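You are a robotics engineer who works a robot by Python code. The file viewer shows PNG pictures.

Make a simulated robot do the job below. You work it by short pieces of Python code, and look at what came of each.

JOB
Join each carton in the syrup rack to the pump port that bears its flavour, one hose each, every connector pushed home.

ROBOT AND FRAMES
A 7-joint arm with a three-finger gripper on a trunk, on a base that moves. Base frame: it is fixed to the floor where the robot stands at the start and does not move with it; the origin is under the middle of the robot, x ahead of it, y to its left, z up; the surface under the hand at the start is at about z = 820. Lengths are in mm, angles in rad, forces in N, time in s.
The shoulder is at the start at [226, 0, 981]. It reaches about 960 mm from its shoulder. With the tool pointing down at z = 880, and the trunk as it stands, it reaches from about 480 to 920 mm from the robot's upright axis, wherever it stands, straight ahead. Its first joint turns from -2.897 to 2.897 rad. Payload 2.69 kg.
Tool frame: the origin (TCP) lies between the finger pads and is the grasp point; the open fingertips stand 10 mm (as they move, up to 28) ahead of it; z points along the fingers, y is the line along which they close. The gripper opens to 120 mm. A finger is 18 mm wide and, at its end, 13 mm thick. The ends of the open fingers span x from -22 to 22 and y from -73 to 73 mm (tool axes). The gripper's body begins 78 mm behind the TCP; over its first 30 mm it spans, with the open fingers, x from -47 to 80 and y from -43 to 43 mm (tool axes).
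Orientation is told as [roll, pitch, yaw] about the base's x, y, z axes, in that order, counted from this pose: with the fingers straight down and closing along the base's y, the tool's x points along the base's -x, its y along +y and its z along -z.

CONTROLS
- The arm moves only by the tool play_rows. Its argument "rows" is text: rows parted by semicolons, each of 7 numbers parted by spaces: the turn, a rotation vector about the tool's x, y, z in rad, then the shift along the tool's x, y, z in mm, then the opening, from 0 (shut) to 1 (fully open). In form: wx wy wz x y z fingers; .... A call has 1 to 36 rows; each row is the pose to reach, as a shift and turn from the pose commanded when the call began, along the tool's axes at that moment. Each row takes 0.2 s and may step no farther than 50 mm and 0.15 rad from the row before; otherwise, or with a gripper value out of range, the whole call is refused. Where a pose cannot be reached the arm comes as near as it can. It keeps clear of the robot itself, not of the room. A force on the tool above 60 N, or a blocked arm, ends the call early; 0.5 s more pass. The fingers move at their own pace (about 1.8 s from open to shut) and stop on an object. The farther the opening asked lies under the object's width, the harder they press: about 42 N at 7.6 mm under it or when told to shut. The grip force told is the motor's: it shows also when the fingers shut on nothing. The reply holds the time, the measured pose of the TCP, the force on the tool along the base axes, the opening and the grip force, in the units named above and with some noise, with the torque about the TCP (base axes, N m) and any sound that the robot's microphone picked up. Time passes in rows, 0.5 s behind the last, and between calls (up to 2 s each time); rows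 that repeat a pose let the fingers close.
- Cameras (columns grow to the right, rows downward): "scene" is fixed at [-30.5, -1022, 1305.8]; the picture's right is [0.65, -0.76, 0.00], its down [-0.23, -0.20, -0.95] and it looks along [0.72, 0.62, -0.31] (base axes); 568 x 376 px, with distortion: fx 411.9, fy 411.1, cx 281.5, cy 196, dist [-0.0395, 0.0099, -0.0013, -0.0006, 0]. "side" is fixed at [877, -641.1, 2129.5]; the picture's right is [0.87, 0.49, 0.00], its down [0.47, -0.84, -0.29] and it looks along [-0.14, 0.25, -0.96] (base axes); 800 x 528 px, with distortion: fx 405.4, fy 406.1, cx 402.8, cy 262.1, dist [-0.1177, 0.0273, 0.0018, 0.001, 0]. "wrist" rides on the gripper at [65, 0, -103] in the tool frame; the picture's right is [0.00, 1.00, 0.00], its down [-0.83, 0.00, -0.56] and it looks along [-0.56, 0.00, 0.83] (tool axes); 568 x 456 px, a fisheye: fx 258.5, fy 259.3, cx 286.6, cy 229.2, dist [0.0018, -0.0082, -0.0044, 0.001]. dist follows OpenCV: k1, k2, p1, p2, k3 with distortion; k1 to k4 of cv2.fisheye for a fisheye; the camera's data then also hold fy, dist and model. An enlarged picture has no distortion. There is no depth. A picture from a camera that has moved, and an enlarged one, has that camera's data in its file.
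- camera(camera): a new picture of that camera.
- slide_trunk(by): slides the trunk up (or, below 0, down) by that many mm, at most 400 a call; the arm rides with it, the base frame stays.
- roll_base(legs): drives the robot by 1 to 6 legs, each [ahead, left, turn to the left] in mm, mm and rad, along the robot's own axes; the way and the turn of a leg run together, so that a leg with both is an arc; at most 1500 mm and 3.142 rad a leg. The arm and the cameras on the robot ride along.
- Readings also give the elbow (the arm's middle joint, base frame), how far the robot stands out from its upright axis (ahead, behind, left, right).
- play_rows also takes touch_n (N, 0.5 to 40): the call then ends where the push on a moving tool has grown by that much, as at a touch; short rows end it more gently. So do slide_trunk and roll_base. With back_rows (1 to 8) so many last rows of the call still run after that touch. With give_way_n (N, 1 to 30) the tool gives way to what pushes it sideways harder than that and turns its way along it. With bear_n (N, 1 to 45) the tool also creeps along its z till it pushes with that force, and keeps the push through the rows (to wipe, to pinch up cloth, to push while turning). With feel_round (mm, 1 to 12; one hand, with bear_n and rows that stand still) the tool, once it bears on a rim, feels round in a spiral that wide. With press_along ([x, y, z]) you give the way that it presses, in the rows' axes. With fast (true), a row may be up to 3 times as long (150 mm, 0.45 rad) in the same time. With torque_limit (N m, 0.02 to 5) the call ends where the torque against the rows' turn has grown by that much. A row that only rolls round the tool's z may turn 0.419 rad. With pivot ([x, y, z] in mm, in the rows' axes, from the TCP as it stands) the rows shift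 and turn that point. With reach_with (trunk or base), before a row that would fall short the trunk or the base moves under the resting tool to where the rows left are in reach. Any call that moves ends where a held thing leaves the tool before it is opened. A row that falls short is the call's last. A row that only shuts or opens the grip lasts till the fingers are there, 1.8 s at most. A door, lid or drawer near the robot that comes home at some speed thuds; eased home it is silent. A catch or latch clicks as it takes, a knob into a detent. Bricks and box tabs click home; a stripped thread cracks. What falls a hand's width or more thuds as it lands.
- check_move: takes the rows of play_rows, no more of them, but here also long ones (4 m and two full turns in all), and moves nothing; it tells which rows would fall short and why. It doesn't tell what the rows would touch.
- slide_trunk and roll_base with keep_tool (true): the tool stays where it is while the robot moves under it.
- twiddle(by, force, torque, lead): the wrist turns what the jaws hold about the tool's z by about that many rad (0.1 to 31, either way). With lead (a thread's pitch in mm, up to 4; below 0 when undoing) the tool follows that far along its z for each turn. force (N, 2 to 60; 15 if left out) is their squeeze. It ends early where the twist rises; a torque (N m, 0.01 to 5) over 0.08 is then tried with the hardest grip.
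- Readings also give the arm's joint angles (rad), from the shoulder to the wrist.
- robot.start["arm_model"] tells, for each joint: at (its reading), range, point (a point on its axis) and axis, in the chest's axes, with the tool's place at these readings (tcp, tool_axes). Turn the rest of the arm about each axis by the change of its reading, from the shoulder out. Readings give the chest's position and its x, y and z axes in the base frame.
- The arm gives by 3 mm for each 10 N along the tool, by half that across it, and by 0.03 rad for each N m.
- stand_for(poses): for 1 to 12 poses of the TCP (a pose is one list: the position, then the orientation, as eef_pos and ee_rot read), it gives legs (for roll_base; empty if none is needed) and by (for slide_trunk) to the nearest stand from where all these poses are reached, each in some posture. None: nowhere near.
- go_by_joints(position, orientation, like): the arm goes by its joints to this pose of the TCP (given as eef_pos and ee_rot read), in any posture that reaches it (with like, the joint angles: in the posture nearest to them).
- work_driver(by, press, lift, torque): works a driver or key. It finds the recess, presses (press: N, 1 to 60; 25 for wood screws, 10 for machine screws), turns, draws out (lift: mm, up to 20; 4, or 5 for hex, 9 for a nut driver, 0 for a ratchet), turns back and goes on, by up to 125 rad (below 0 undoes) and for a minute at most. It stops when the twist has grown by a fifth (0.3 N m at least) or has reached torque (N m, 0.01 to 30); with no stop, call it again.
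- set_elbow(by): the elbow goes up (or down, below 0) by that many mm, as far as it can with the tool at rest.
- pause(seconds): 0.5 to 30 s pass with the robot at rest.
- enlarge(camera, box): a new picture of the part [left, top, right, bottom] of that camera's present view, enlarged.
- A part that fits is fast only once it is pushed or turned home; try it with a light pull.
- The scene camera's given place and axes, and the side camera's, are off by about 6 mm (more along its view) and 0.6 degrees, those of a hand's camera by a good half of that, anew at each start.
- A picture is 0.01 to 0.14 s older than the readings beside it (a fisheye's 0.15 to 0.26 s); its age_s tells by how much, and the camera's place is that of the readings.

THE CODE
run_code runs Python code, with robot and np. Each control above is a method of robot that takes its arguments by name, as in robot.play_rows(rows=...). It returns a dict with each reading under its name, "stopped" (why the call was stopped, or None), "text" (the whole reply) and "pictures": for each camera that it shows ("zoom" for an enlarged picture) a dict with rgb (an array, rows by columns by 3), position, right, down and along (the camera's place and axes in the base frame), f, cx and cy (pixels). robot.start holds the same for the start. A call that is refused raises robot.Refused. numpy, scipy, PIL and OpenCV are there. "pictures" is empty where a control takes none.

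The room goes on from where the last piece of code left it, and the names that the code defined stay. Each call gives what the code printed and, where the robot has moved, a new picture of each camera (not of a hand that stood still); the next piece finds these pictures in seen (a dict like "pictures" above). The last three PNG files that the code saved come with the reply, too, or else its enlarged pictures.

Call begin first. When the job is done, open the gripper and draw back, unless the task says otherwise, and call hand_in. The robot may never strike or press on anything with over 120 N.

Request:
begin()

```text
The code runs in /workdir/runs/start0.
t: 0.0
eef_pos: [615.2, 183.8, 1000.7]
ee_rot: [-0.001, 0.001, 0.0]
force: [-0.6, -1.0, -0.3]
torque: [0.05, -0.02, 0.04]
finger_gap: 120.2
grasp_force: 0.1
joint angles: [0.489, 1.803, -1.072, 1.812, -1.197, 1.979, -1.681]
elbow: [545.1, -136.2, 1082.2]
trunk travel left (down, up): [-558.0, 55.0]
robot x, y, heading: [-2.6, 1.9, 0.0]
stands out: [662.0, 306.0, 306.0, 306.0]
chest position: [126.1, -0.9, 981.2]
chest axes: [[1.0, 0.0, 0.0], [0.0, 1.0, 0.0], [0.0, 0.0, 1.0]]
at 0 s; pictures: scene, wrist, side
```

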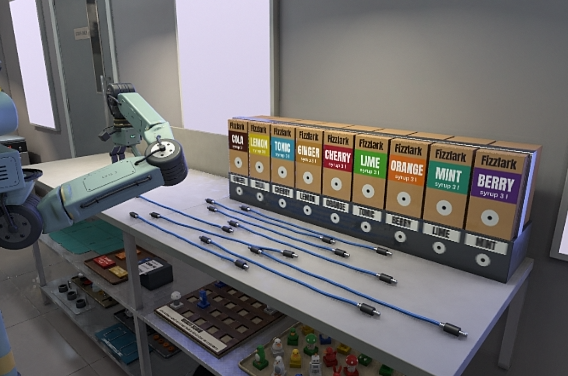

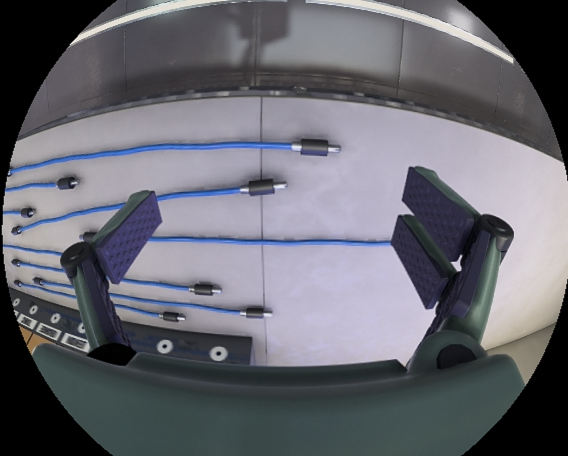

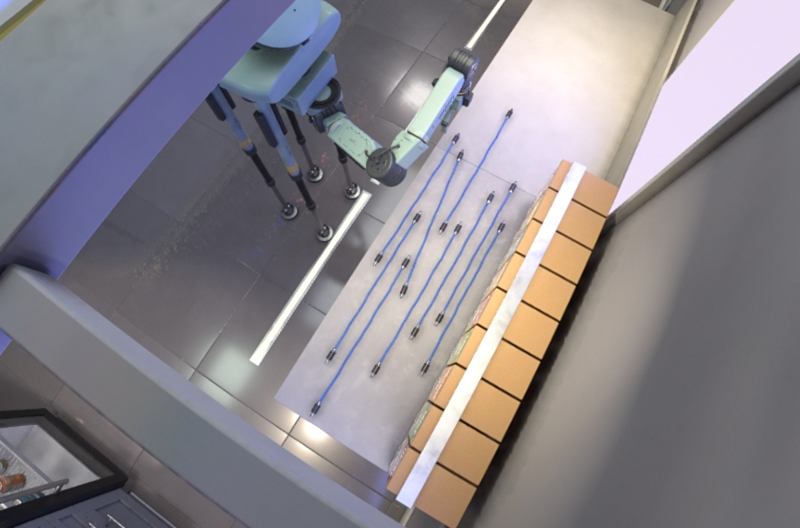

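```python
import numpy as np, PIL.Image as I
print(robot.start.keys())
print(robot.start['arm_model'])
for k,v in robot.start['pictures'].items(): print(k,{a:b for a,b in v.items() if a!='rgb'})
r=robot.enlarge(camera='scene',box=[215,105,395,260]); I.fromarray(r['pictures']['zoom']['rgb']).save('a.png'); print({a:b for a,b in r['pictures']['zoom'].items() if a!='rgb'})
r=robot.enlarge(camera='scene',box=[365,120,555,300]); I.fromarray(r['pictures']['zoom']['rgb']).save('b.png')
r=robot.enlarge(camera='side',box=[280,90,560,430]); I.fromarray(r['pictures']['zoom']['rgb']).save('c.png')
print(r['text'])
```

```text
dict_keys(['stopped', 'text', 't', 'eef_pos', 'ee_rot', 'force', 'torque', 'finger_gap', 'grasp_force', 'joint angles', 'elbow', 'trunk travel left (down, up)', 'robot x, y, heading', 'stands out', 'chest position', 'chest axes', 'pictures', 'arm_model'])
{'at': [0.48834, 1.80293, -1.07163, 1.81113, -1.19764, 1.97938, -1.6811], 'range': [[-2.86234, 2.86234], [-1.15192, 2.16421], [-2.56563, 2.56563], [0.03491, 2.56563], [-2.86234, 2.86234], [-2.00713, 2.00713], [-3.00197, 3.00197]], 'point': [[100.0, 0.0, 100.0], [100.0, 0.0, 0.0], [192.8, -49.3, 24.9], [420.5, -135.2, 99.3], [464.2, -38.9, 156.9], [489.0, 184.4, 254.3], [489.0, 184.4, 184.3]], 'axis': [[0.0, 0.0, -1.0], [-0.4692, -0.8831, 0.0], [0.8594, -0.4566, 0.2301], [-0.4031, -0.328, 0.8544], [0.1011, 0.9119, 0.3977], [-0.9939, 0.1102, 0.0], [0.0, 0.0005, -1.0]], 'slides': [False, False, False, False, False, False, False], 'tcp': [489.0, 184.5, 18.9], 'tool_axes': [[-1.0, 0.0, 0.0], [0.0, 1.0, 0.0005], [0.0, 0.0005, -1.0]]}
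scene {'position': array([  -30.5, -1022. ,  1305.8]), 'right': array([ 0.654 , -0.7565,  0.    ]), 'down': array([-0.2312, -0.1999, -0.9521]), 'along': array([ 0.7203,  0.6227, -0.3056]), 'f': 411.9, 'cx': 281.5, 'cy': 196.0, 'fy': 411.1, 'dist': array([-0.0395,  0.0099, -0.0013, -0.0006,  0.    ]), 'model': 'radial', 'age_s': 0.022}
wrist {'position': array([ 549.7,  184.3, 1104.1]), 'right': array([-3.9e-03,  1.0e+00,  9.0e-04]), 'down': array([0.8309, 0.0027, 0.5563]), 'along': array([ 0.5563,  0.003 , -0.8309]), 'f': 258.5, 'cx': 286.6, 'cy': 229.2, 'fy': 259.3, 'dist': array([ 0.0018, -0.0082, -0.0044,  0.001 ]), 'model': 'fisheye', 'age_s': 0.198}
side {'position': array([ 877. , -641.1, 2129.5]), 'right': array([0.8732, 0.4874, 0.    ]), 'down': array([ 0.4664, -0.8356, -0.2903]), 'along': array([-0.1415,  0.2535, -0.9569]), 'f': 405.4, 'cx': 402.8, 'cy': 262.1, 'fy': 406.1, 'dist': array([-0.1177,  0.0273,  0.0018,  0.001 ,  0.    ]), 'model': 'radial', 'age_s': 0.035}
{'position': array([  -30.5, -1022. ,  1305.8]), 'right': array([ 0.654 , -0.7565,  0.    ]), 'down': array([-0.2312, -0.1999, -0.9521]), 'along': array([ 0.7203,  0.6227, -0.3056]), 'f': 993.8, 'cx': 226.6, 'cy': 220.8, 'age_s': 0.022}
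1.49 times; it has an f, cx and cy of its own
at 0 s; pictures: a.png, b.png, c.png
```

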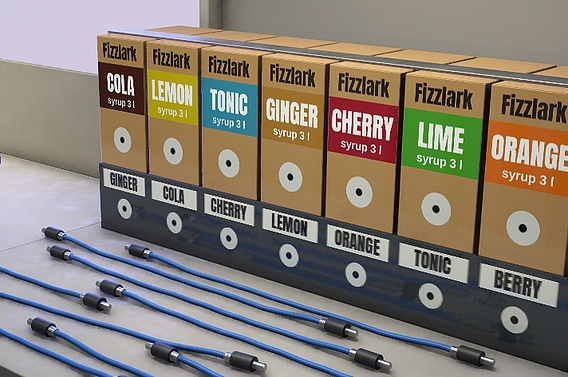

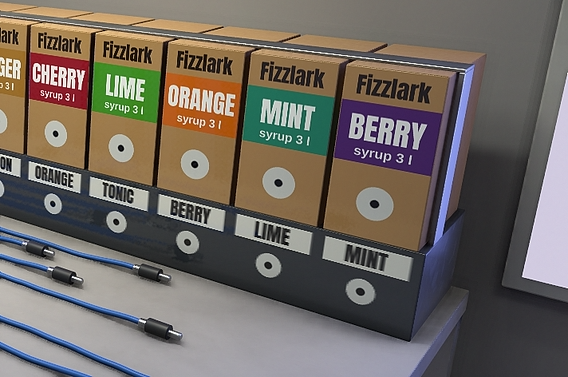

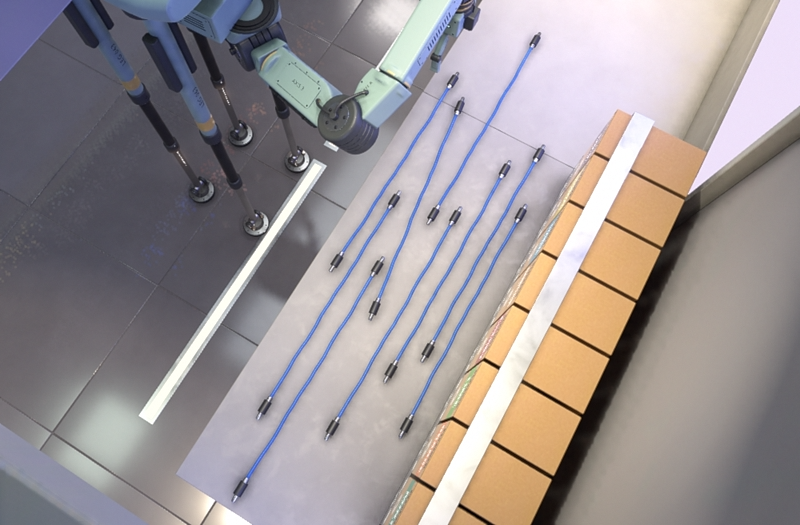

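```python
import cv2
from scipy.spatial.transform import Rotation as Rot
np.set_printoptions(precision=1,suppress=True,linewidth=160)
def camR(c): return np.array([c['right'],c['down'],c['along']],float)
def camK(c): return np.array([[c['f'],0,c['cx']],[0,c.get('fy',c['f']),c['cy']],[0,0,1.]])
def ray(c,uv):
    p=np.array(uv,float).reshape(-1,1,2)
    if c.get('model')=='fisheye':
        x=(p[:,0,0]-c['cx'])/c['f']; y=(p[:,0,1]-c['cy'])/c['fy']
        td=np.hypot(x,y); t=td.copy(); k=c['dist']
        for i in range(30):
            t=td/(1+k[0]*t**2+k[1]*t**4+k[2]*t**6+k[3]*t**8)
        s=np.sin(t)/np.maximum(td,1e-9)
        d=np.c_[x*s,y*s,np.cos(t)]
    else:
        n=cv2.undistortPoints(p,camK(c),np.array(c.get('dist',np.zeros(5)),float)).reshape(-1,2)
        d=np.c_[n,np.ones(len(n))]
    d=d@camR(c); d/=np.linalg.norm(d,axis=1)[:,None]
    return d if np.ndim(uv)>1 else d[0]
def proj(c,P):
    Q=(np.atleast_2d(P)-c['position'])@camR(c).T
    if c.get('model')=='fisheye':
        r=np.hypot(Q[:,0],Q[:,1]); t=np.arctan2(r,Q[:,2]); k=c['dist']
        td=t*(1+k[0]*t**2+k[1]*t**4+k[2]*t**6+k[3]*t**8)
        o=np.c_[c['cx']+c['f']*td*Q[:,0]/np.maximum(r,1e-9),c['cy']+c['fy']*td*Q[:,1]/np.maximum(r,1e-9)]
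    else:
        o=cv2.projectPoints(Q.astype(float),np.zeros(3),np.zeros(3),camK(c),np.array(c.get('dist',np.zeros(5)),float))[0].reshape(-1,2)
    return o if np.ndim(P)>1 else o[0]
def hit(c,uv,ax,val):
    d=ray(c,uv); o=np.array(c['position'],float)
    t=(val-o[ax])/d[...,ax]
    return o+d*(t[...,None] if np.ndim(t) else t)
def tri(obs):
    A=np.zeros((3,3));b=np.zeros(3)
    for c,uv in obs:
        d=ray(c,uv);M=np.eye(3)-np.outer(d,d);A+=M;b+=M@c['position']
    P=np.linalg.solve(A,b)
    return P,[np.linalg.norm(np.cross(P-c['position'],ray(c,uv))) for c,uv in obs]
def zoom(cam,box,name=None):
    z=robot.enlarge(camera=cam,box=box)['pictures']['zoom']
    if name: I.fromarray(z['rgb']).save(name)
    return z
S=robot.start['pictures']
za=zoom('scene',[215,105,395,260]); zb=zoom('scene',[365,120,555,300]); zc=zoom('side',[280,90,560,430])
# hose ends in zc
ends=[((453,81),(336,262)),((460,106),(375,309)),((535,41),(433,214)),((394,201),(264,408)),((377,267),(240,489)),((456,216),(332,428)),((505,170),(390,372)),((539,155),(427,351)),((521,213),(406,426))]
for a,b in ends:
    A=hit(zc,a,2,828);B=hit(zc,b,2,828);print(A,B,np.linalg.norm(A-B))
print(hit(za,(100,226),2,820),hit(zb,(411,341),2,820),hit(zb,(450,288),2,820))
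```

```text
[623.4 221.8 828. ] [ 606.5 -327.5  828. ] 549.5170300185899
[670.5 167.1 828. ] [ 736.3 -379.4  828. ] 550.5250965454901
[752.3 428.  828. ] [ 744.  -117.4  828. ] 545.3829259867722
[ 649.6 -132.8  828. ] [ 636.  -679.5  828. ] 546.9140181147544
[ 693.1 -292.6  828. ] [ 678.9 -839.1  828. ] 546.6322290624919
[792.8 -95.8 828. ] [ 781.5 -644.9  828. ] 549.2157430709971
[841.3  65.1 828. ] [ 831.4 -484.4  828. ] 549.5076212873332
[895.2 140.2 828. ] [ 879.6 -405.8  828. ] 546.2625844238463
[920.9 -15.8 828. ] [ 914.3 -566.2  828. ] 550.4295045000679
[964.  101.1 820. ] [ 949.6 -870.1  820. ] [1127.4 -874.1  820. ]
at 0 s; pictures: 005_zoom.png, 006_zoom.png, 007_zoom.png
```

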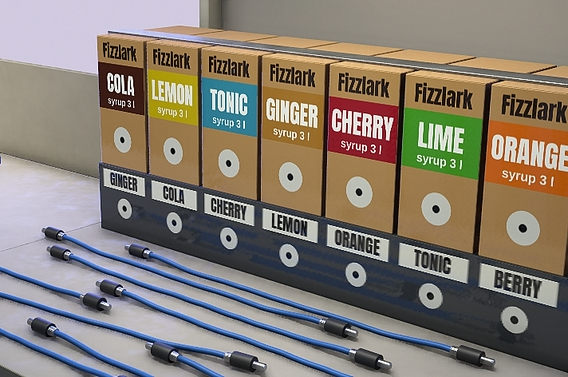

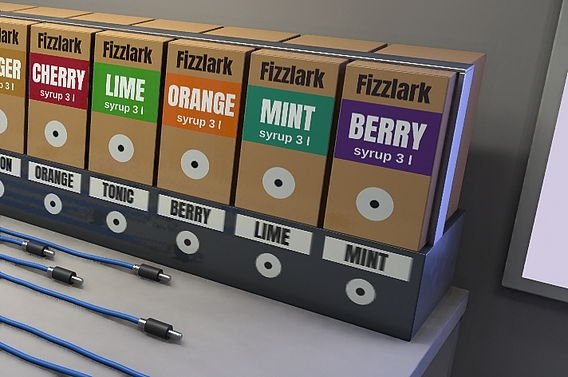

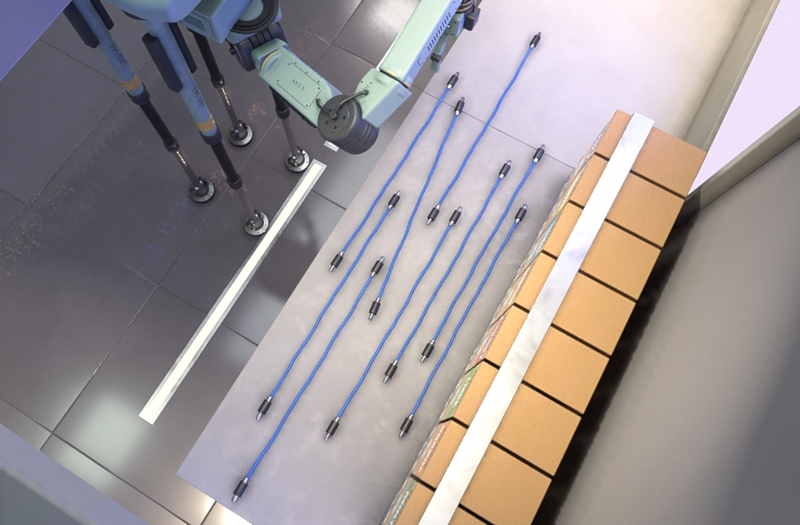

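```python
cart=[(za,(122,139)),(za,(173,151)),(za,(228,163)),(za,(290,176)),(za,(358,192)),(za,(436,209)),(za,(523,228)),(zb,(278,182)),(zb,(374,203))]
port=[(za,(124,209)),(za,(174,222)),(za,(228,237)),(za,(288,255)),(za,(356,274)),(za,(430,296)),(za,(513,320)),(zb,(268,265)),(zb,(360,291))]
for (c,u),(c2,u2) in zip(cart,port):
    print(hit(c,u,0,965),hit(c2,u2,0,958))
z1=zoom('wrist',[230,120,350,210],'a.png')
z2=zoom('wrist',[130,270,290,375],'b.png')
z3=zoom('scene',[400,220,500,345],'c.png')
```

```text
[965.   45.2 968.4] [958.   38.4 862. ]
[965.  -60.2 966.9] [958.  -66.5 863.4]
[ 965.  -163.9  966.7] [ 958.  -170.   863.4]
[ 965.  -270.1  967.3] [ 958.  -274.7  861.5]
[ 965.  -375.3  965.6] [ 958.  -382.   861.4]
[ 965.  -483.5  965.5] [ 958.  -487.1  859.6]
[ 965.  -590.9  965.3] [ 958.  -592.6  858.7]
[ 965.  -697.7  965.7] [ 958.  -700.8  859. ]
[ 965.  -806.1  965.5] [ 958.  -808.3  858.7]
at 0 s; pictures: a.png, b.png, c.png
```

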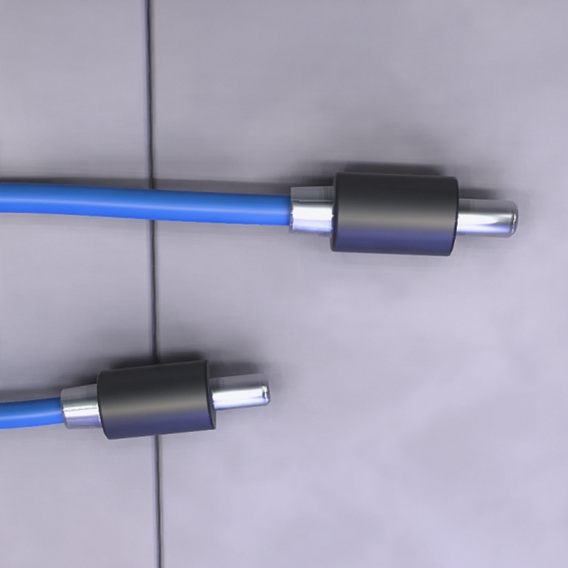

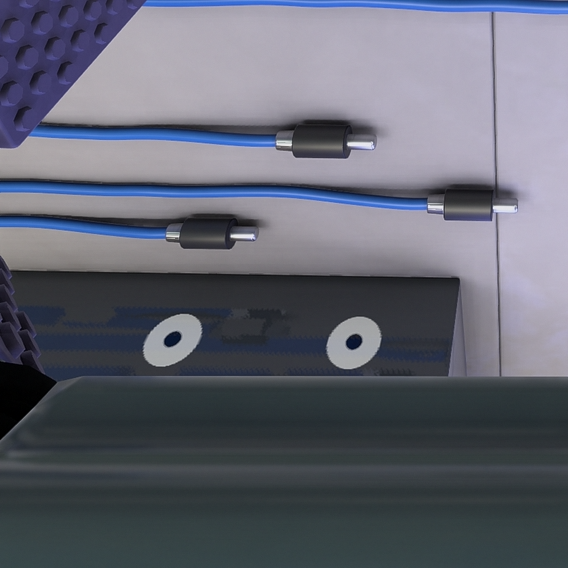

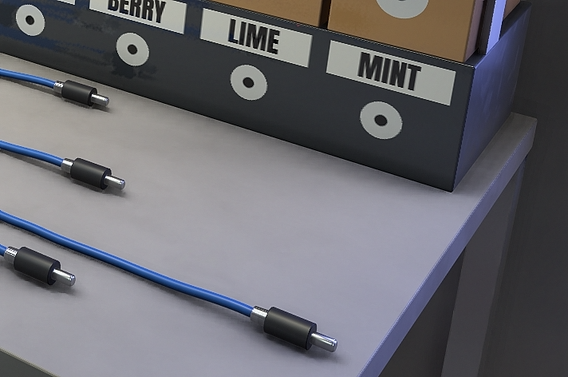

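```python
for u in [(291,209),(332,211),(458,216),(518,218),(395,172),(395,254),(485,199),(485,236),(312,186),(312,233),(200,188),(200,221)]:
    print(u,hit(z1,u,2,830))
for u in [(354,341),(173,339)]:
    print(u,hit(z2,u,0,958))
print(hit(z2,(459,278),2,820),hit(z2,(20,271),2,820))
print(tri([(z2,(354,341)),(za,(124,209))]),tri([(z2,(173,339)),(za,(174,222))]))
print(tri([(z1,(395,213)),(zc,(453,81))]))
print(tri([(z2,(468,205)),(zc,(539,155)),(za,(53,235))]))
print(tri([(z2,(321,140)),(zc,(505,170)),(za,(59,254))]))
print(tri([(z2,(207,234)),(zc,(521,213)),(za,(139,252))]))
```

```text
(291, 209) [625.3 190.6 830. ]
(332, 211) [625.7 200.4 830. ]
(458, 216) [626.8 230.7 830. ]
(518, 218) [627.2 245.2 830. ]
(395, 172) [616.6 214.9 830. ]
(395, 254) [636.  216.2 830. ]
(485, 199) [622.8 236.7 830. ]
(485, 236) [631.5 237.7 830. ]
(312, 186) [619.9 195.5 830. ]
(312, 233) [631.  195.8 830. ]
(200, 188) [620.5 169.  830. ]
(200, 221) [628.2 168.7 830. ]
(354, 341) [958.   66.9 886. ]
(173, 339) [958.  -39.5 884.9]
[999.  117.6 820. ] [ 991.5 -184.8  820. ]
(array([982.4,  59.1, 861.8]), [np.float64(9.829395072108962), np.float64(9.8293950721089)]) (array([977.6, -51.9, 864.3]), [np.float64(8.880165246301395), np.float64(8.880165246301152)])
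(array([624.7, 215.2, 837.1]), [np.float64(0.711168040973703), np.float64(0.711168040973864)])
(array([897.6, 134.7, 825.9]), [np.float64(9.284303487942681), np.float64(6.314812115511887), np.float64(10.756908809740333)])
(array([843.1,  57. , 826.9]), [np.float64(7.875333344635378), np.float64(7.769656506929106), np.float64(10.056639570880803)])
(array([922.3, -26.5, 830. ]), [np.float64(8.916482989975815), np.float64(8.885902613025436), np.float64(11.979971786474335)])
at 0 s; pictures: none, as the robot has not moved
```

```python
R0=np.diag([-1.,1,-1])
def Rof(e): return Rot.from_euler('xyz',e).as_matrix()@R0
def eul(R): return Rot.from_matrix(R@R0).as_euler('xyz')
def RY(yaw_deg,tilt_deg,roll_deg=0): return Rof(np.radians([roll_deg,-tilt_deg,yaw_deg]))
class St: pass
st=St(); st.r=robot.start; st.g=1.0
def upd(r):
    if 'eef_pos' in r: st.r=r
    return r
def pose(): return np.array(st.r['eef_pos'],float),Rof(st.r['ee_rot'])
def show(r=None):
    r=r or st.r
    print('t',r['t'],'p',np.array(r['eef_pos']),'e',np.degrees(r['ee_rot']),'F',np.array(r['force']),'gap',r['finger_gap'],'gf',r['grasp_force'],'stop',r['stopped'])
    print('   q',r['joint angles'],'elb',r['elbow'],'base',r['robot x, y, heading'],'trunk',r['trunk travel left (down, up)'])
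def mkrows(way,g=None,step=40,astep=0.13,start=None):
    p0,Ra=start or pose(); rows=[]; p,R=p0,Ra
    g=st.g if g is None else g
    for P,Q in way:
        P=np.array(P,float); Q=R if Q is None else Q
        rv=Rot.from_matrix(R.T@Q).as_rotvec()
        n=int(max(1,np.ceil(np.linalg.norm(P-p)/step),np.ceil(np.linalg.norm(rv)/astep)))
        for i in range(1,n+1):
            pi=p+(P-p)*i/n; Ri=R@Rot.from_rotvec(rv*i/n).as_matrix()
            rows.append(np.r_[Rot.from_matrix(Ra.T@Ri).as_rotvec(),Ra.T@(pi-p0),g])
        p,R=P,Q
    return rows
def txt(rows): return '; '.join(' '.join('%.4f'%v for v in r) for r in rows)
def grip(g,n=1):
    st.g=g
    return upd(robot.play_rows(rows=txt([[0,0,0,0,0,0,g]]*n)))
r=grip(20/120); print(r['text']); print(r.keys())
w20=robot.camera(camera='wrist')['pictures']['wrist']
zf=zoom('wrist',[186,130,386,330],'a.png')
```

```text
t: 1.6
eef_pos: [615.1, 184.0, 1000.7]
ee_rot: [0.001, 0.001, 0.0]
force: [1.0, -0.2, -0.1]
mean force: [0.04, 0.14, 0.06]
torque: [-0.05, -0.01, -0.01]
finger_gap: 20.4
grasp_force: 0.2
joint angles: [0.489, 1.803, -1.072, 1.812, -1.197, 1.979, -1.681]
elbow: [546.8, -136.4, 1080.2]
joints allow a turn about the tool's z of: [4.887, -1.222]
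trunk travel left (down, up): [-558.0, 55.0]
robot x, y, heading: [-2.6, 1.9, 0.0]
stands out: [662.0, 306.0, 306.0, 306.0]
chest position: [126.1, -0.9, 981.2]
chest axes: [[1.0, 0.0, 0.0], [0.0, 1.0, 0.0], [0.0, 0.0, 1.0]]
dict_keys(['stopped', 'text', 't', 'eef_pos', 'ee_rot', 'force', 'mean force', 'torque', 'finger_gap', 'grasp_force', 'joint angles', 'elbow', "joints allow a turn about the tool's z of", 'trunk travel left (down, up)', 'robot x, y, heading', 'stands out', 'chest position', 'chest axes', 'pictures'])
at 2 s; pictures: scene, wrist, side, a.png
```

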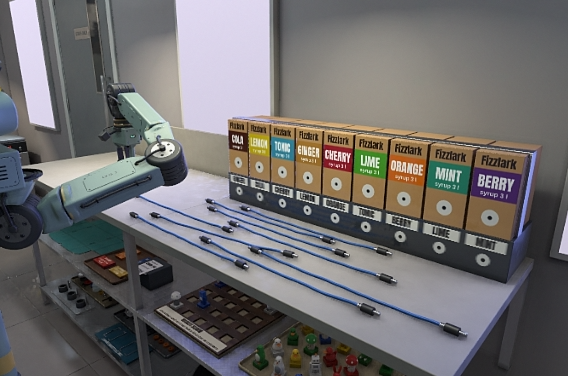

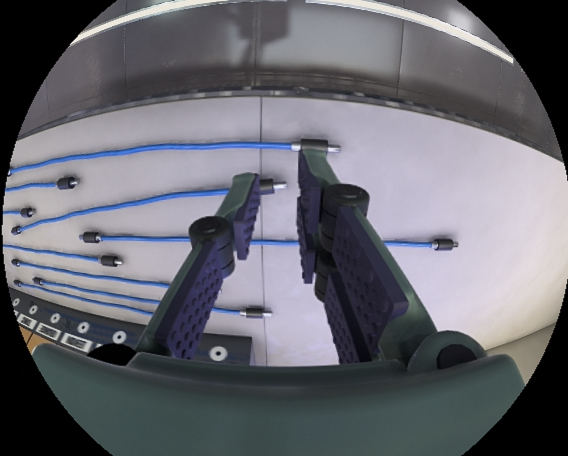

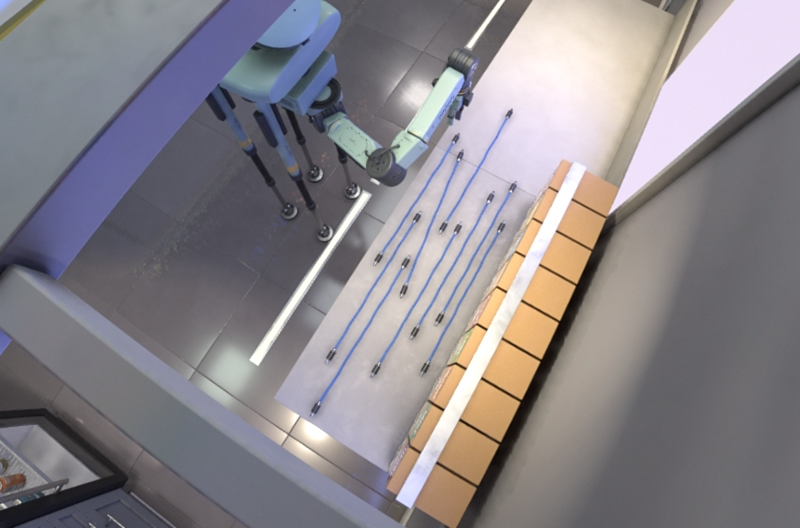

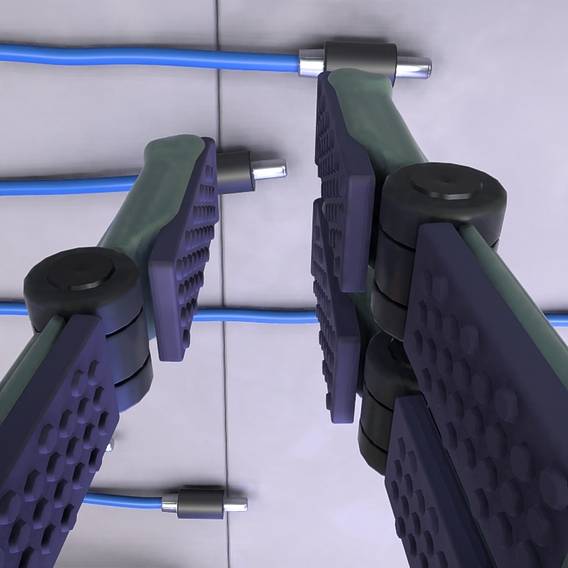

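```python
def toolcam(c,r=None):
    r=r or st.r
    p=np.array(r['eef_pos']);R=Rof(r['ee_rot'])
    d=dict(c); d['position']=R.T@(c['position']-p)
    for k in('right','down','along'): d[k]=R.T@c[k]
    return d
tc=toolcam(zf); print({k:v for k,v in tc.items() if k!='rgb'}); print(camR(tc).round(4).tolist())
for u,x in [((212,139),9),((218,215),-9),((182,262),9),((182,360),-9),((319,73),22),((316,165),4),((314,200),-4),((313,272),-22),((345,177),22),((340,290),4),((335,420),-22)]:
    print(u,hit(tc,u,0,x))
z=zoom('scene',[90,70,190,190],'a.png')
z=zoom('side',[420,40,510,130],'b.png')
```

```text
{'position': array([  65.6,    0.6, -103.3]), 'right': array([ 0.,  1., -0.]), 'down': array([-0.8,  0. , -0.6]), 'along': array([-0.6,  0. ,  0.8]), 'f': 659.0, 'cx': 285.9, 'cy': 281.3, 'age_s': 0.216}
[[0.0046, 1.0, -0.0005], [-0.8301, 0.0036, -0.5575], [-0.5575, 0.003, 0.8301]]
(212, 139) [  9.  -15.8  38.7]
(218, 215) [ -9.  -15.2  36. ]
(182, 262) [  9.  -15.8 -13.6]
(182, 360) [ -9.  -16.9 -16.7]
(319, 73) [22.   8.3 45.5]
(316, 165) [ 4.   7.8 35.9]
(314, 200) [-4.   7.5 34.2]
(313, 272) [-22.    7.7  31.2]
(345, 177) [22.  10.  -9.3]
(340, 290) [  4.    9.8 -14.1]
(335, 420) [-22.  10. -18.]
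at 2 s; pictures: a.png, b.png
```

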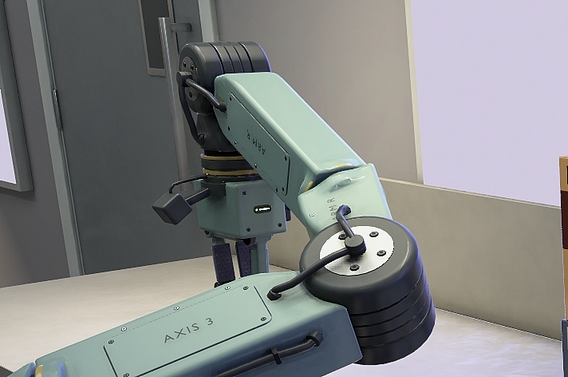

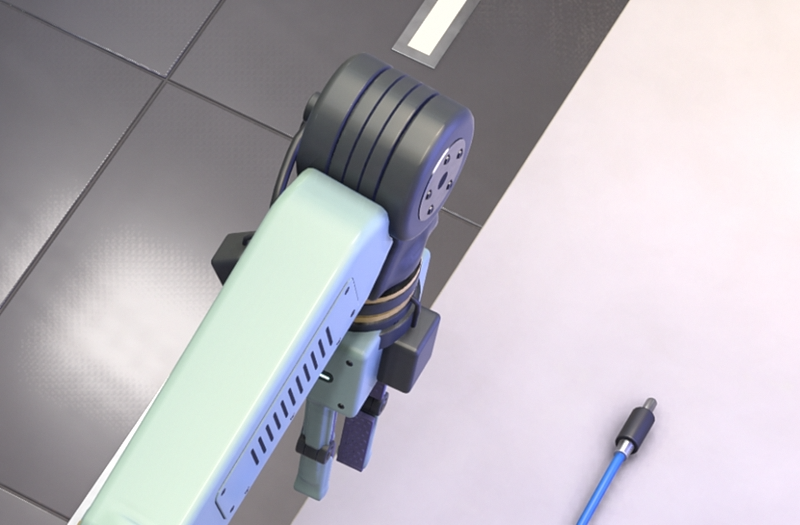

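```python
r=upd(robot.slide_trunk(by=50)); show()
r=upd(robot.roll_base(legs=[[80,-400,0]])); show()
print(r['text'])
```

```text
t 2.8 p [ 615.   182.9 1050.1] e [0.1 0.1 0. ] F [ 0.1 -0.5  0.3] gap 20.4 gf 0.1 stop None
   q [0.489, 1.798, -1.072, 1.813, -1.201, 1.979, -1.681] elb [547.3, -138.7, 1127.2] base [-2.6, 1.9, 0.0] trunk [-608.0, 5.0]
t 6.6 p [ 695.5 -212.9 1050.6] e [0.1 0.1 0. ] F [-0.1  0.6  0.1] gap 20.4 gf 0.0 stop None
   q [0.487, 1.799, -1.072, 1.813, -1.201, 1.979, -1.681] elb [624.6, -535.5, 1129.4] base [80.2, -395.7, -0.002] trunk [-610.0, 3.0]
t: 6.6
eef_pos: [695.5, -212.9, 1050.6]
ee_rot: [0.001, 0.001, 0.0]
force: [-0.1, 0.6, 0.1]
torque: [-0.02, -0.02, 0.03]
finger_gap: 20.4
grasp_force: 0.0
joint angles: [0.487, 1.799, -1.072, 1.813, -1.201, 1.979, -1.681]
elbow: [624.6, -535.5, 1129.4]
trunk travel left (down, up): [-610.0, 3.0]
robot x, y, heading: [80.2, -395.7, -0.002]
stands out: [662.0, 306.0, 306.0, 306.0]
chest position: [206.1, -397.4, 1033.0]
chest axes: [[1.0, -0.0014, 0.0002], [0.0014, 1.0, -0.0002], [-0.0002, 0.0002, 1.0]]
at 7 s; pictures: scene, wrist, side
```

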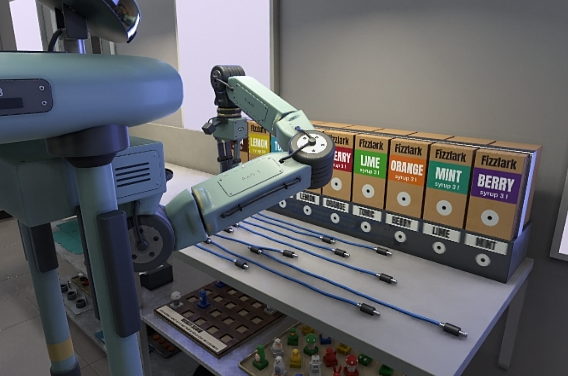

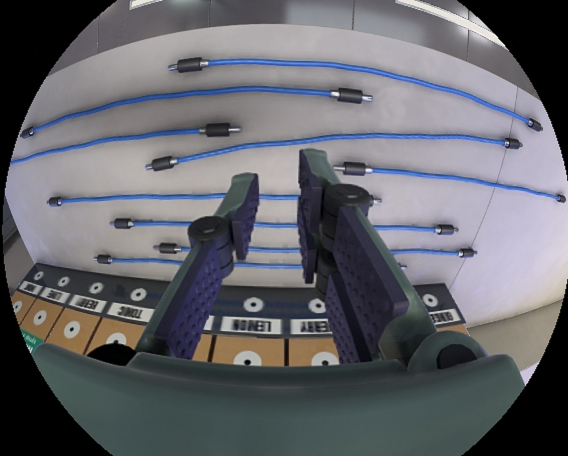

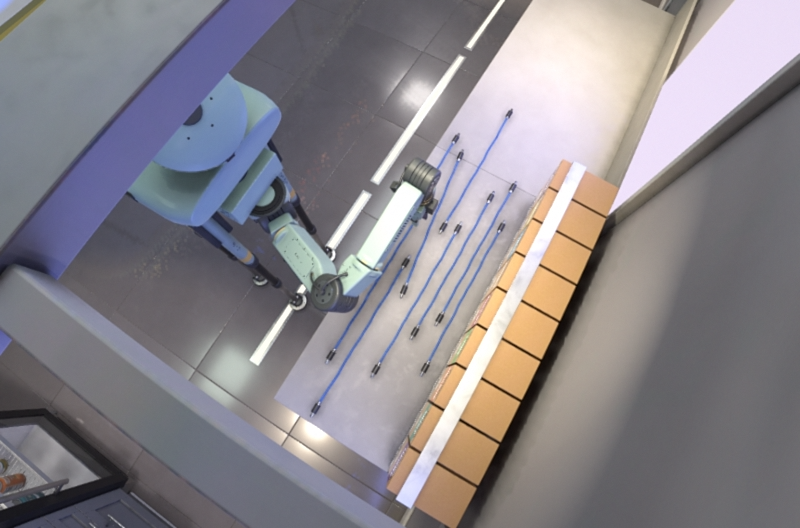

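```python
def go(way,g=None,step=40,astep=0.13,chk=True,**kw):
    if g is not None: st.g=g
    rows=mkrows(way,step=step,astep=astep)
    assert len(rows)<=36,len(rows)
    if chk:
        c=robot.check_move(rows=txt(rows)); st.chk=c
        if 'short' in c['text'] and 'no row' not in c['text'].lower() and 'none' not in c['text'].lower():
            print('CHECK:',c['text'])
    return upd(robot.play_rows(rows=txt(rows),**kw))
rows=mkrows([((780,-420,1000),RY(0,25))])
c=robot.check_move(rows=txt(rows)); print(c)
```

```text
{'stopped': None, 'text': 'every row is in reach', 'every row is in reach': '', 'pictures': {}}
at 7 s; pictures: scene, wrist, side
```

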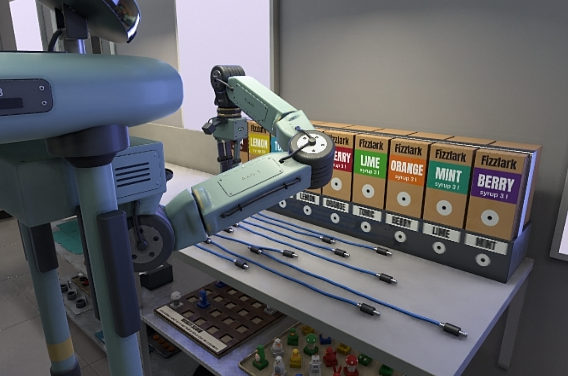

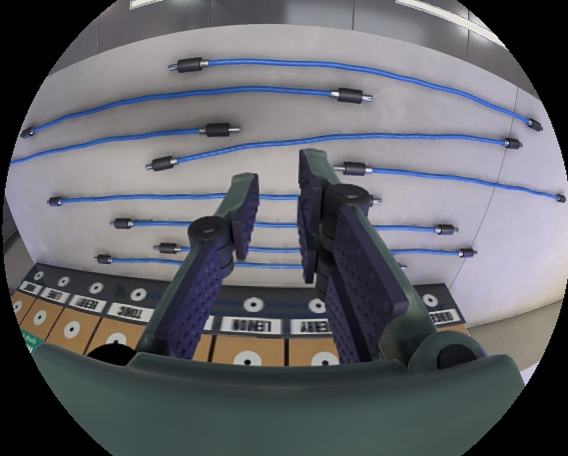

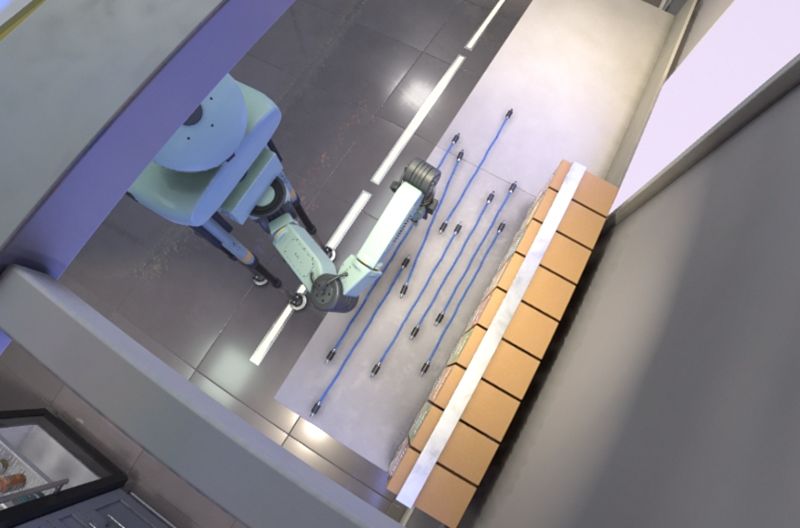

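```python
def go(way,g=None,step=40,astep=0.13,chk=True,**kw):
    if g is not None: st.g=g
    rows=mkrows(way,step=step,astep=astep)
    assert len(rows)<=36,len(rows)
    if chk:
        c=robot.check_move(rows=txt(rows))
        if 'every row is in reach' not in c['text']:
            raise RuntimeError(c['text'])
    r=upd(robot.play_rows(rows=txt(rows),**kw))
    if r['stopped']: print('STOPPED',r['stopped'])
    return r
def wr():
    c=robot.camera(camera='wrist')['pictures']['wrist']; c=dict(c); c['pose']=pose(); return c
r=go([((760,-600,980),RY(-45,25))]); show()
z=zoom('scene',[230,80,430,280],'a.png')
```

```text
t 9.1 p [ 759.3 -602.4  978.6] e [  0.1 -25.2 -44.9] F [ 0.1  0.3 -0.2] gap 20.4 gf 0.1 stop None
   q [1.401, 1.789, -1.264, 2.047, -1.672, 1.682, -1.712] elb [398.6, -736.3, 1121.7] base [80.2, -396.0, -0.002] trunk [-610.0, 3.0]
at 9 s; pictures: scene, wrist, side, a.png
```

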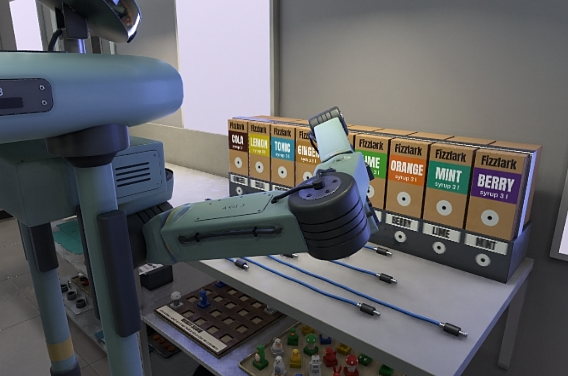

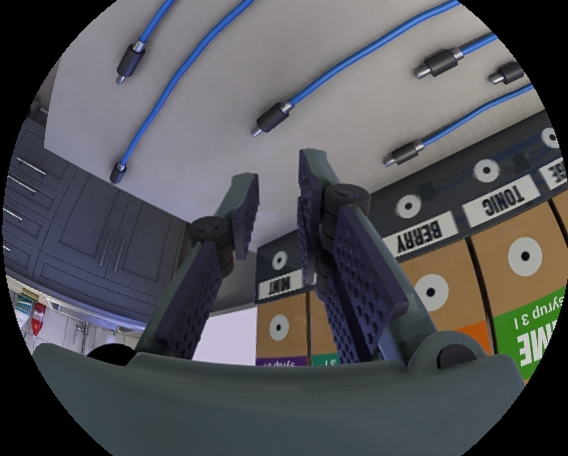

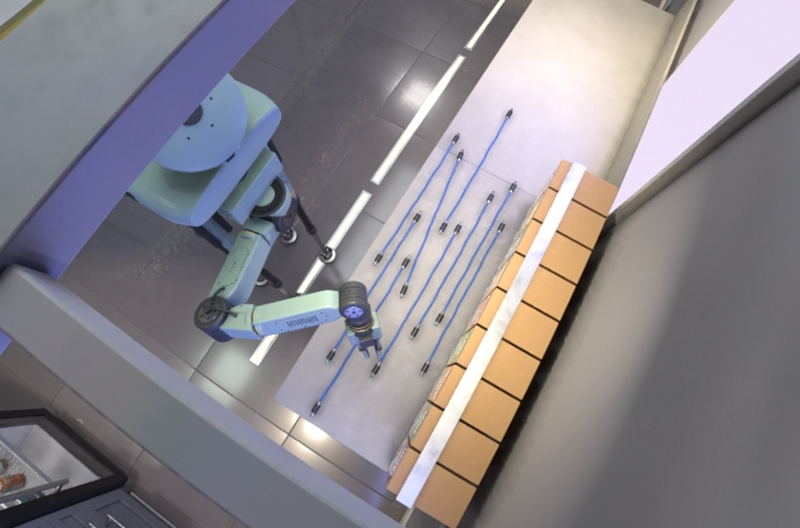

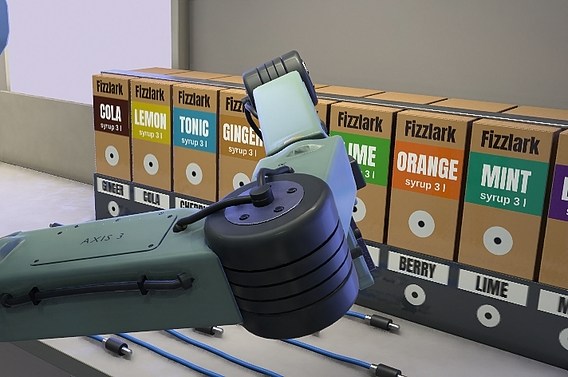

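```python
r=upd(robot.set_elbow(by=160)); show(); print(r['text'][:200])
z=zoom('scene',[270,90,420,270],'a.png')
```

```text
t 10.1 p [ 759.3 -602.3  978.6] e [  0.  -25.2 -45. ] F [ 1.  -0.1 -0.8] gap 20.4 gf 0.0 stop None
   q [1.443, 1.944, -1.349, 2.049, -1.576, 1.524, -1.702] elb [382.4, -724.6, 1172.7] base [80.2, -396.0, -0.002] trunk [-610.0, 3.0]
t: 10.1
eef_pos: [759.3, -602.3, 978.6]
ee_rot: [0.0, -0.439, -0.785]
force: [1.0, -0.1, -0.8]
torque: [0.0, -0.01, 0.0]
finger_gap: 20.4
grasp_force: 0.0
joint angles: [1.443, 1.944, -1.349, 2.049, -
at 10 s; pictures: scene, wrist, side, a.png
```

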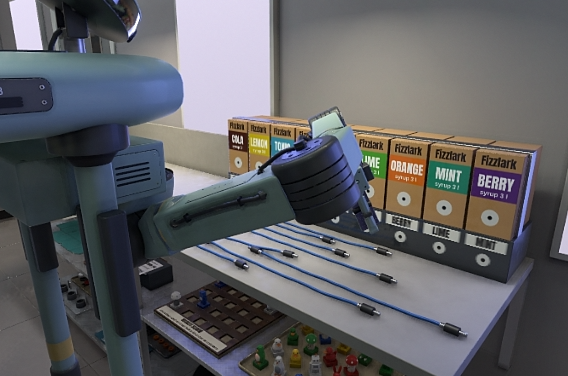

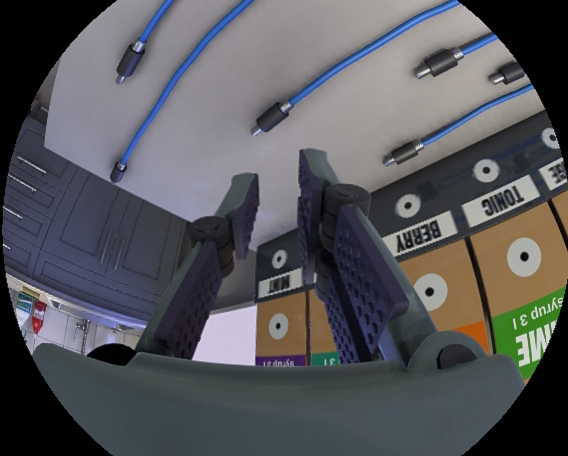

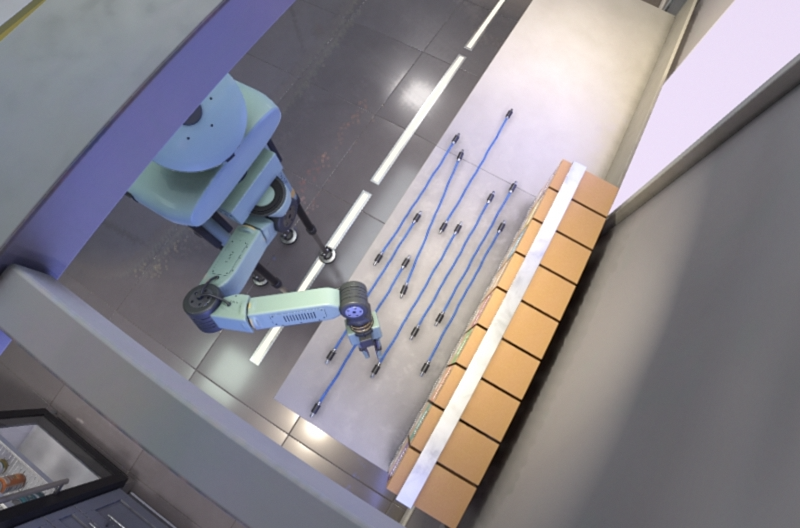

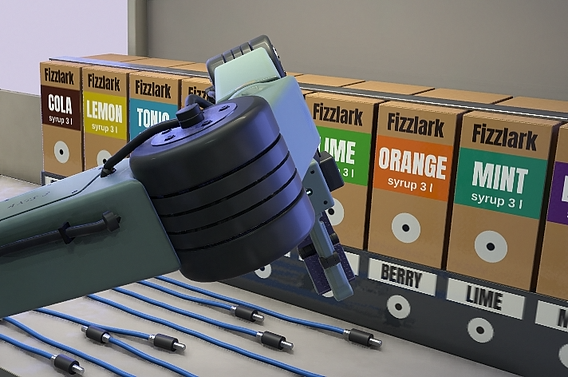

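```python
r=go([((740,-230,930),RY(-45,22))]); show()
z=zoom('scene',[170,90,330,250],'a.png')
```

```text
t 12.5 p [ 740.3 -231.   932.4] e [ -0.2 -22.1 -44.9] F [-0.2  0.3  0. ] gap 20.4 gf 0.0 stop None
   q [0.483, 1.96, -1.503, 1.979, -1.48, 1.73, -0.878] elb [615.2, -520.9, 1171.5] base [80.2, -396.0, -0.002] trunk [-610.0, 3.0]
at 12 s; pictures: scene, wrist, side, a.png
```

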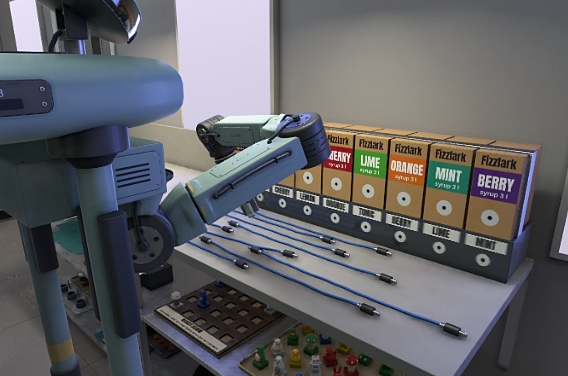

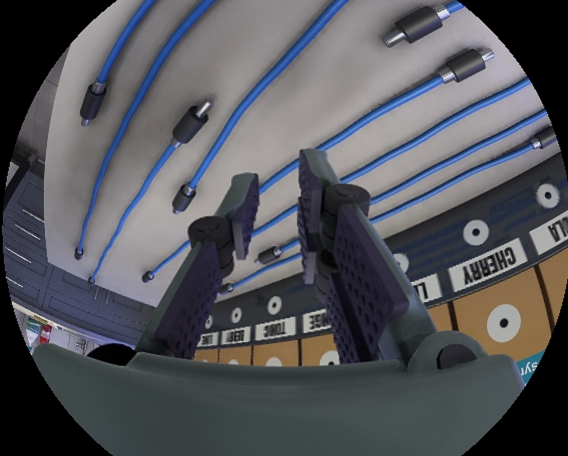

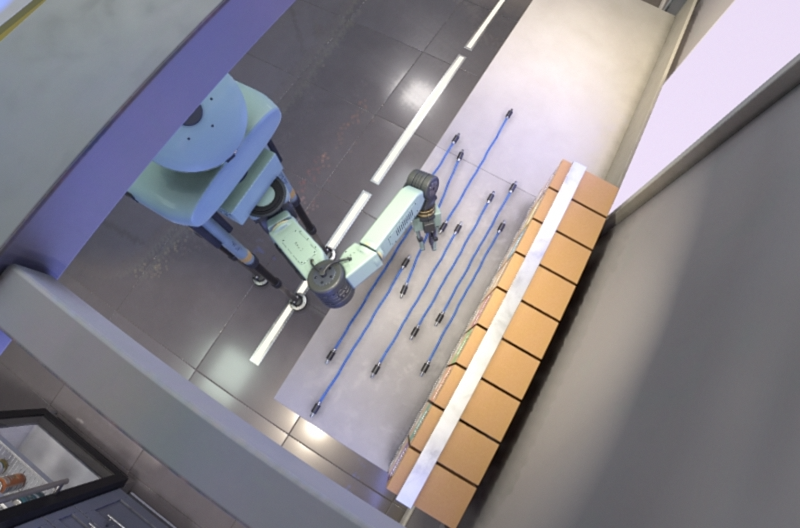

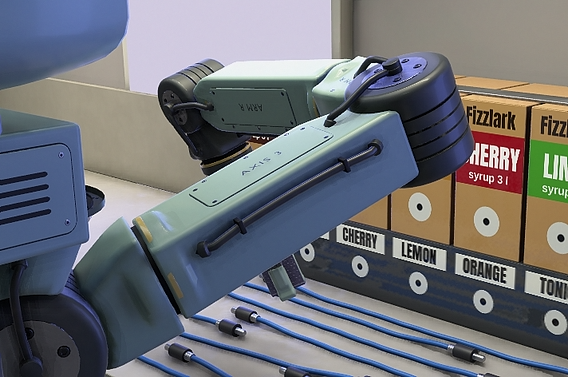

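```python
r=go([((860,-265,960),RY(0,30))],g=1.0); show()
w=wr()
def zat(w,P,half=20,name=None,cam='wrist'):
    u=proj(w,np.array(P,float)); H,W=w['rgb'].shape[:2]
    x0=int(round(np.clip(u[0]-half,0,W-2*half)));y0=int(round(np.clip(u[1]-half,0,H-2*half)))
    z=dict(zoom(cam,[x0,y0,x0+2*half,y0+2*half],name)); z['pose']=pose(); return z
z1=zat(w,(990,-258,862),40,'a.png'); z2=zat(w,(995,-258,967),40,'b.png')
print({k:v for k,v in z1.items() if k!='rgb'})
```

```text
t 14.4 p [ 861.3 -263.6  959.1] e [  0.3 -30.   -0.2] F [ 0.1 -0.1  1.1] gap 119.5 gf 0.0 stop None
   q [0.698, 1.876, -1.443, 1.904, -1.737, 1.412, -1.876] elb [592.1, -594.9, 1148.2] base [80.2, -396.0, -0.002] trunk [-610.0, 3.0]
{'position': array([ 752.8, -264.5, 1017.1]), 'right': array([-0.,  1.,  0.]), 'down': array([0.4, 0. , 0.9]), 'along': array([ 0.9,  0. , -0.4]), 'f': 1771.3, 'cx': 245.0, 'cy': 505.4, 'age_s': 0.199, 'pose': (array([ 861.3, -263.6,  959.1]), array([[-0.9,  0. ,  0.5],
       [ 0. ,  1. ,  0. ],
       [-0.5,  0. , -0.9]]))}
at 14 s; pictures: scene, wrist, side, a.png, b.png
```

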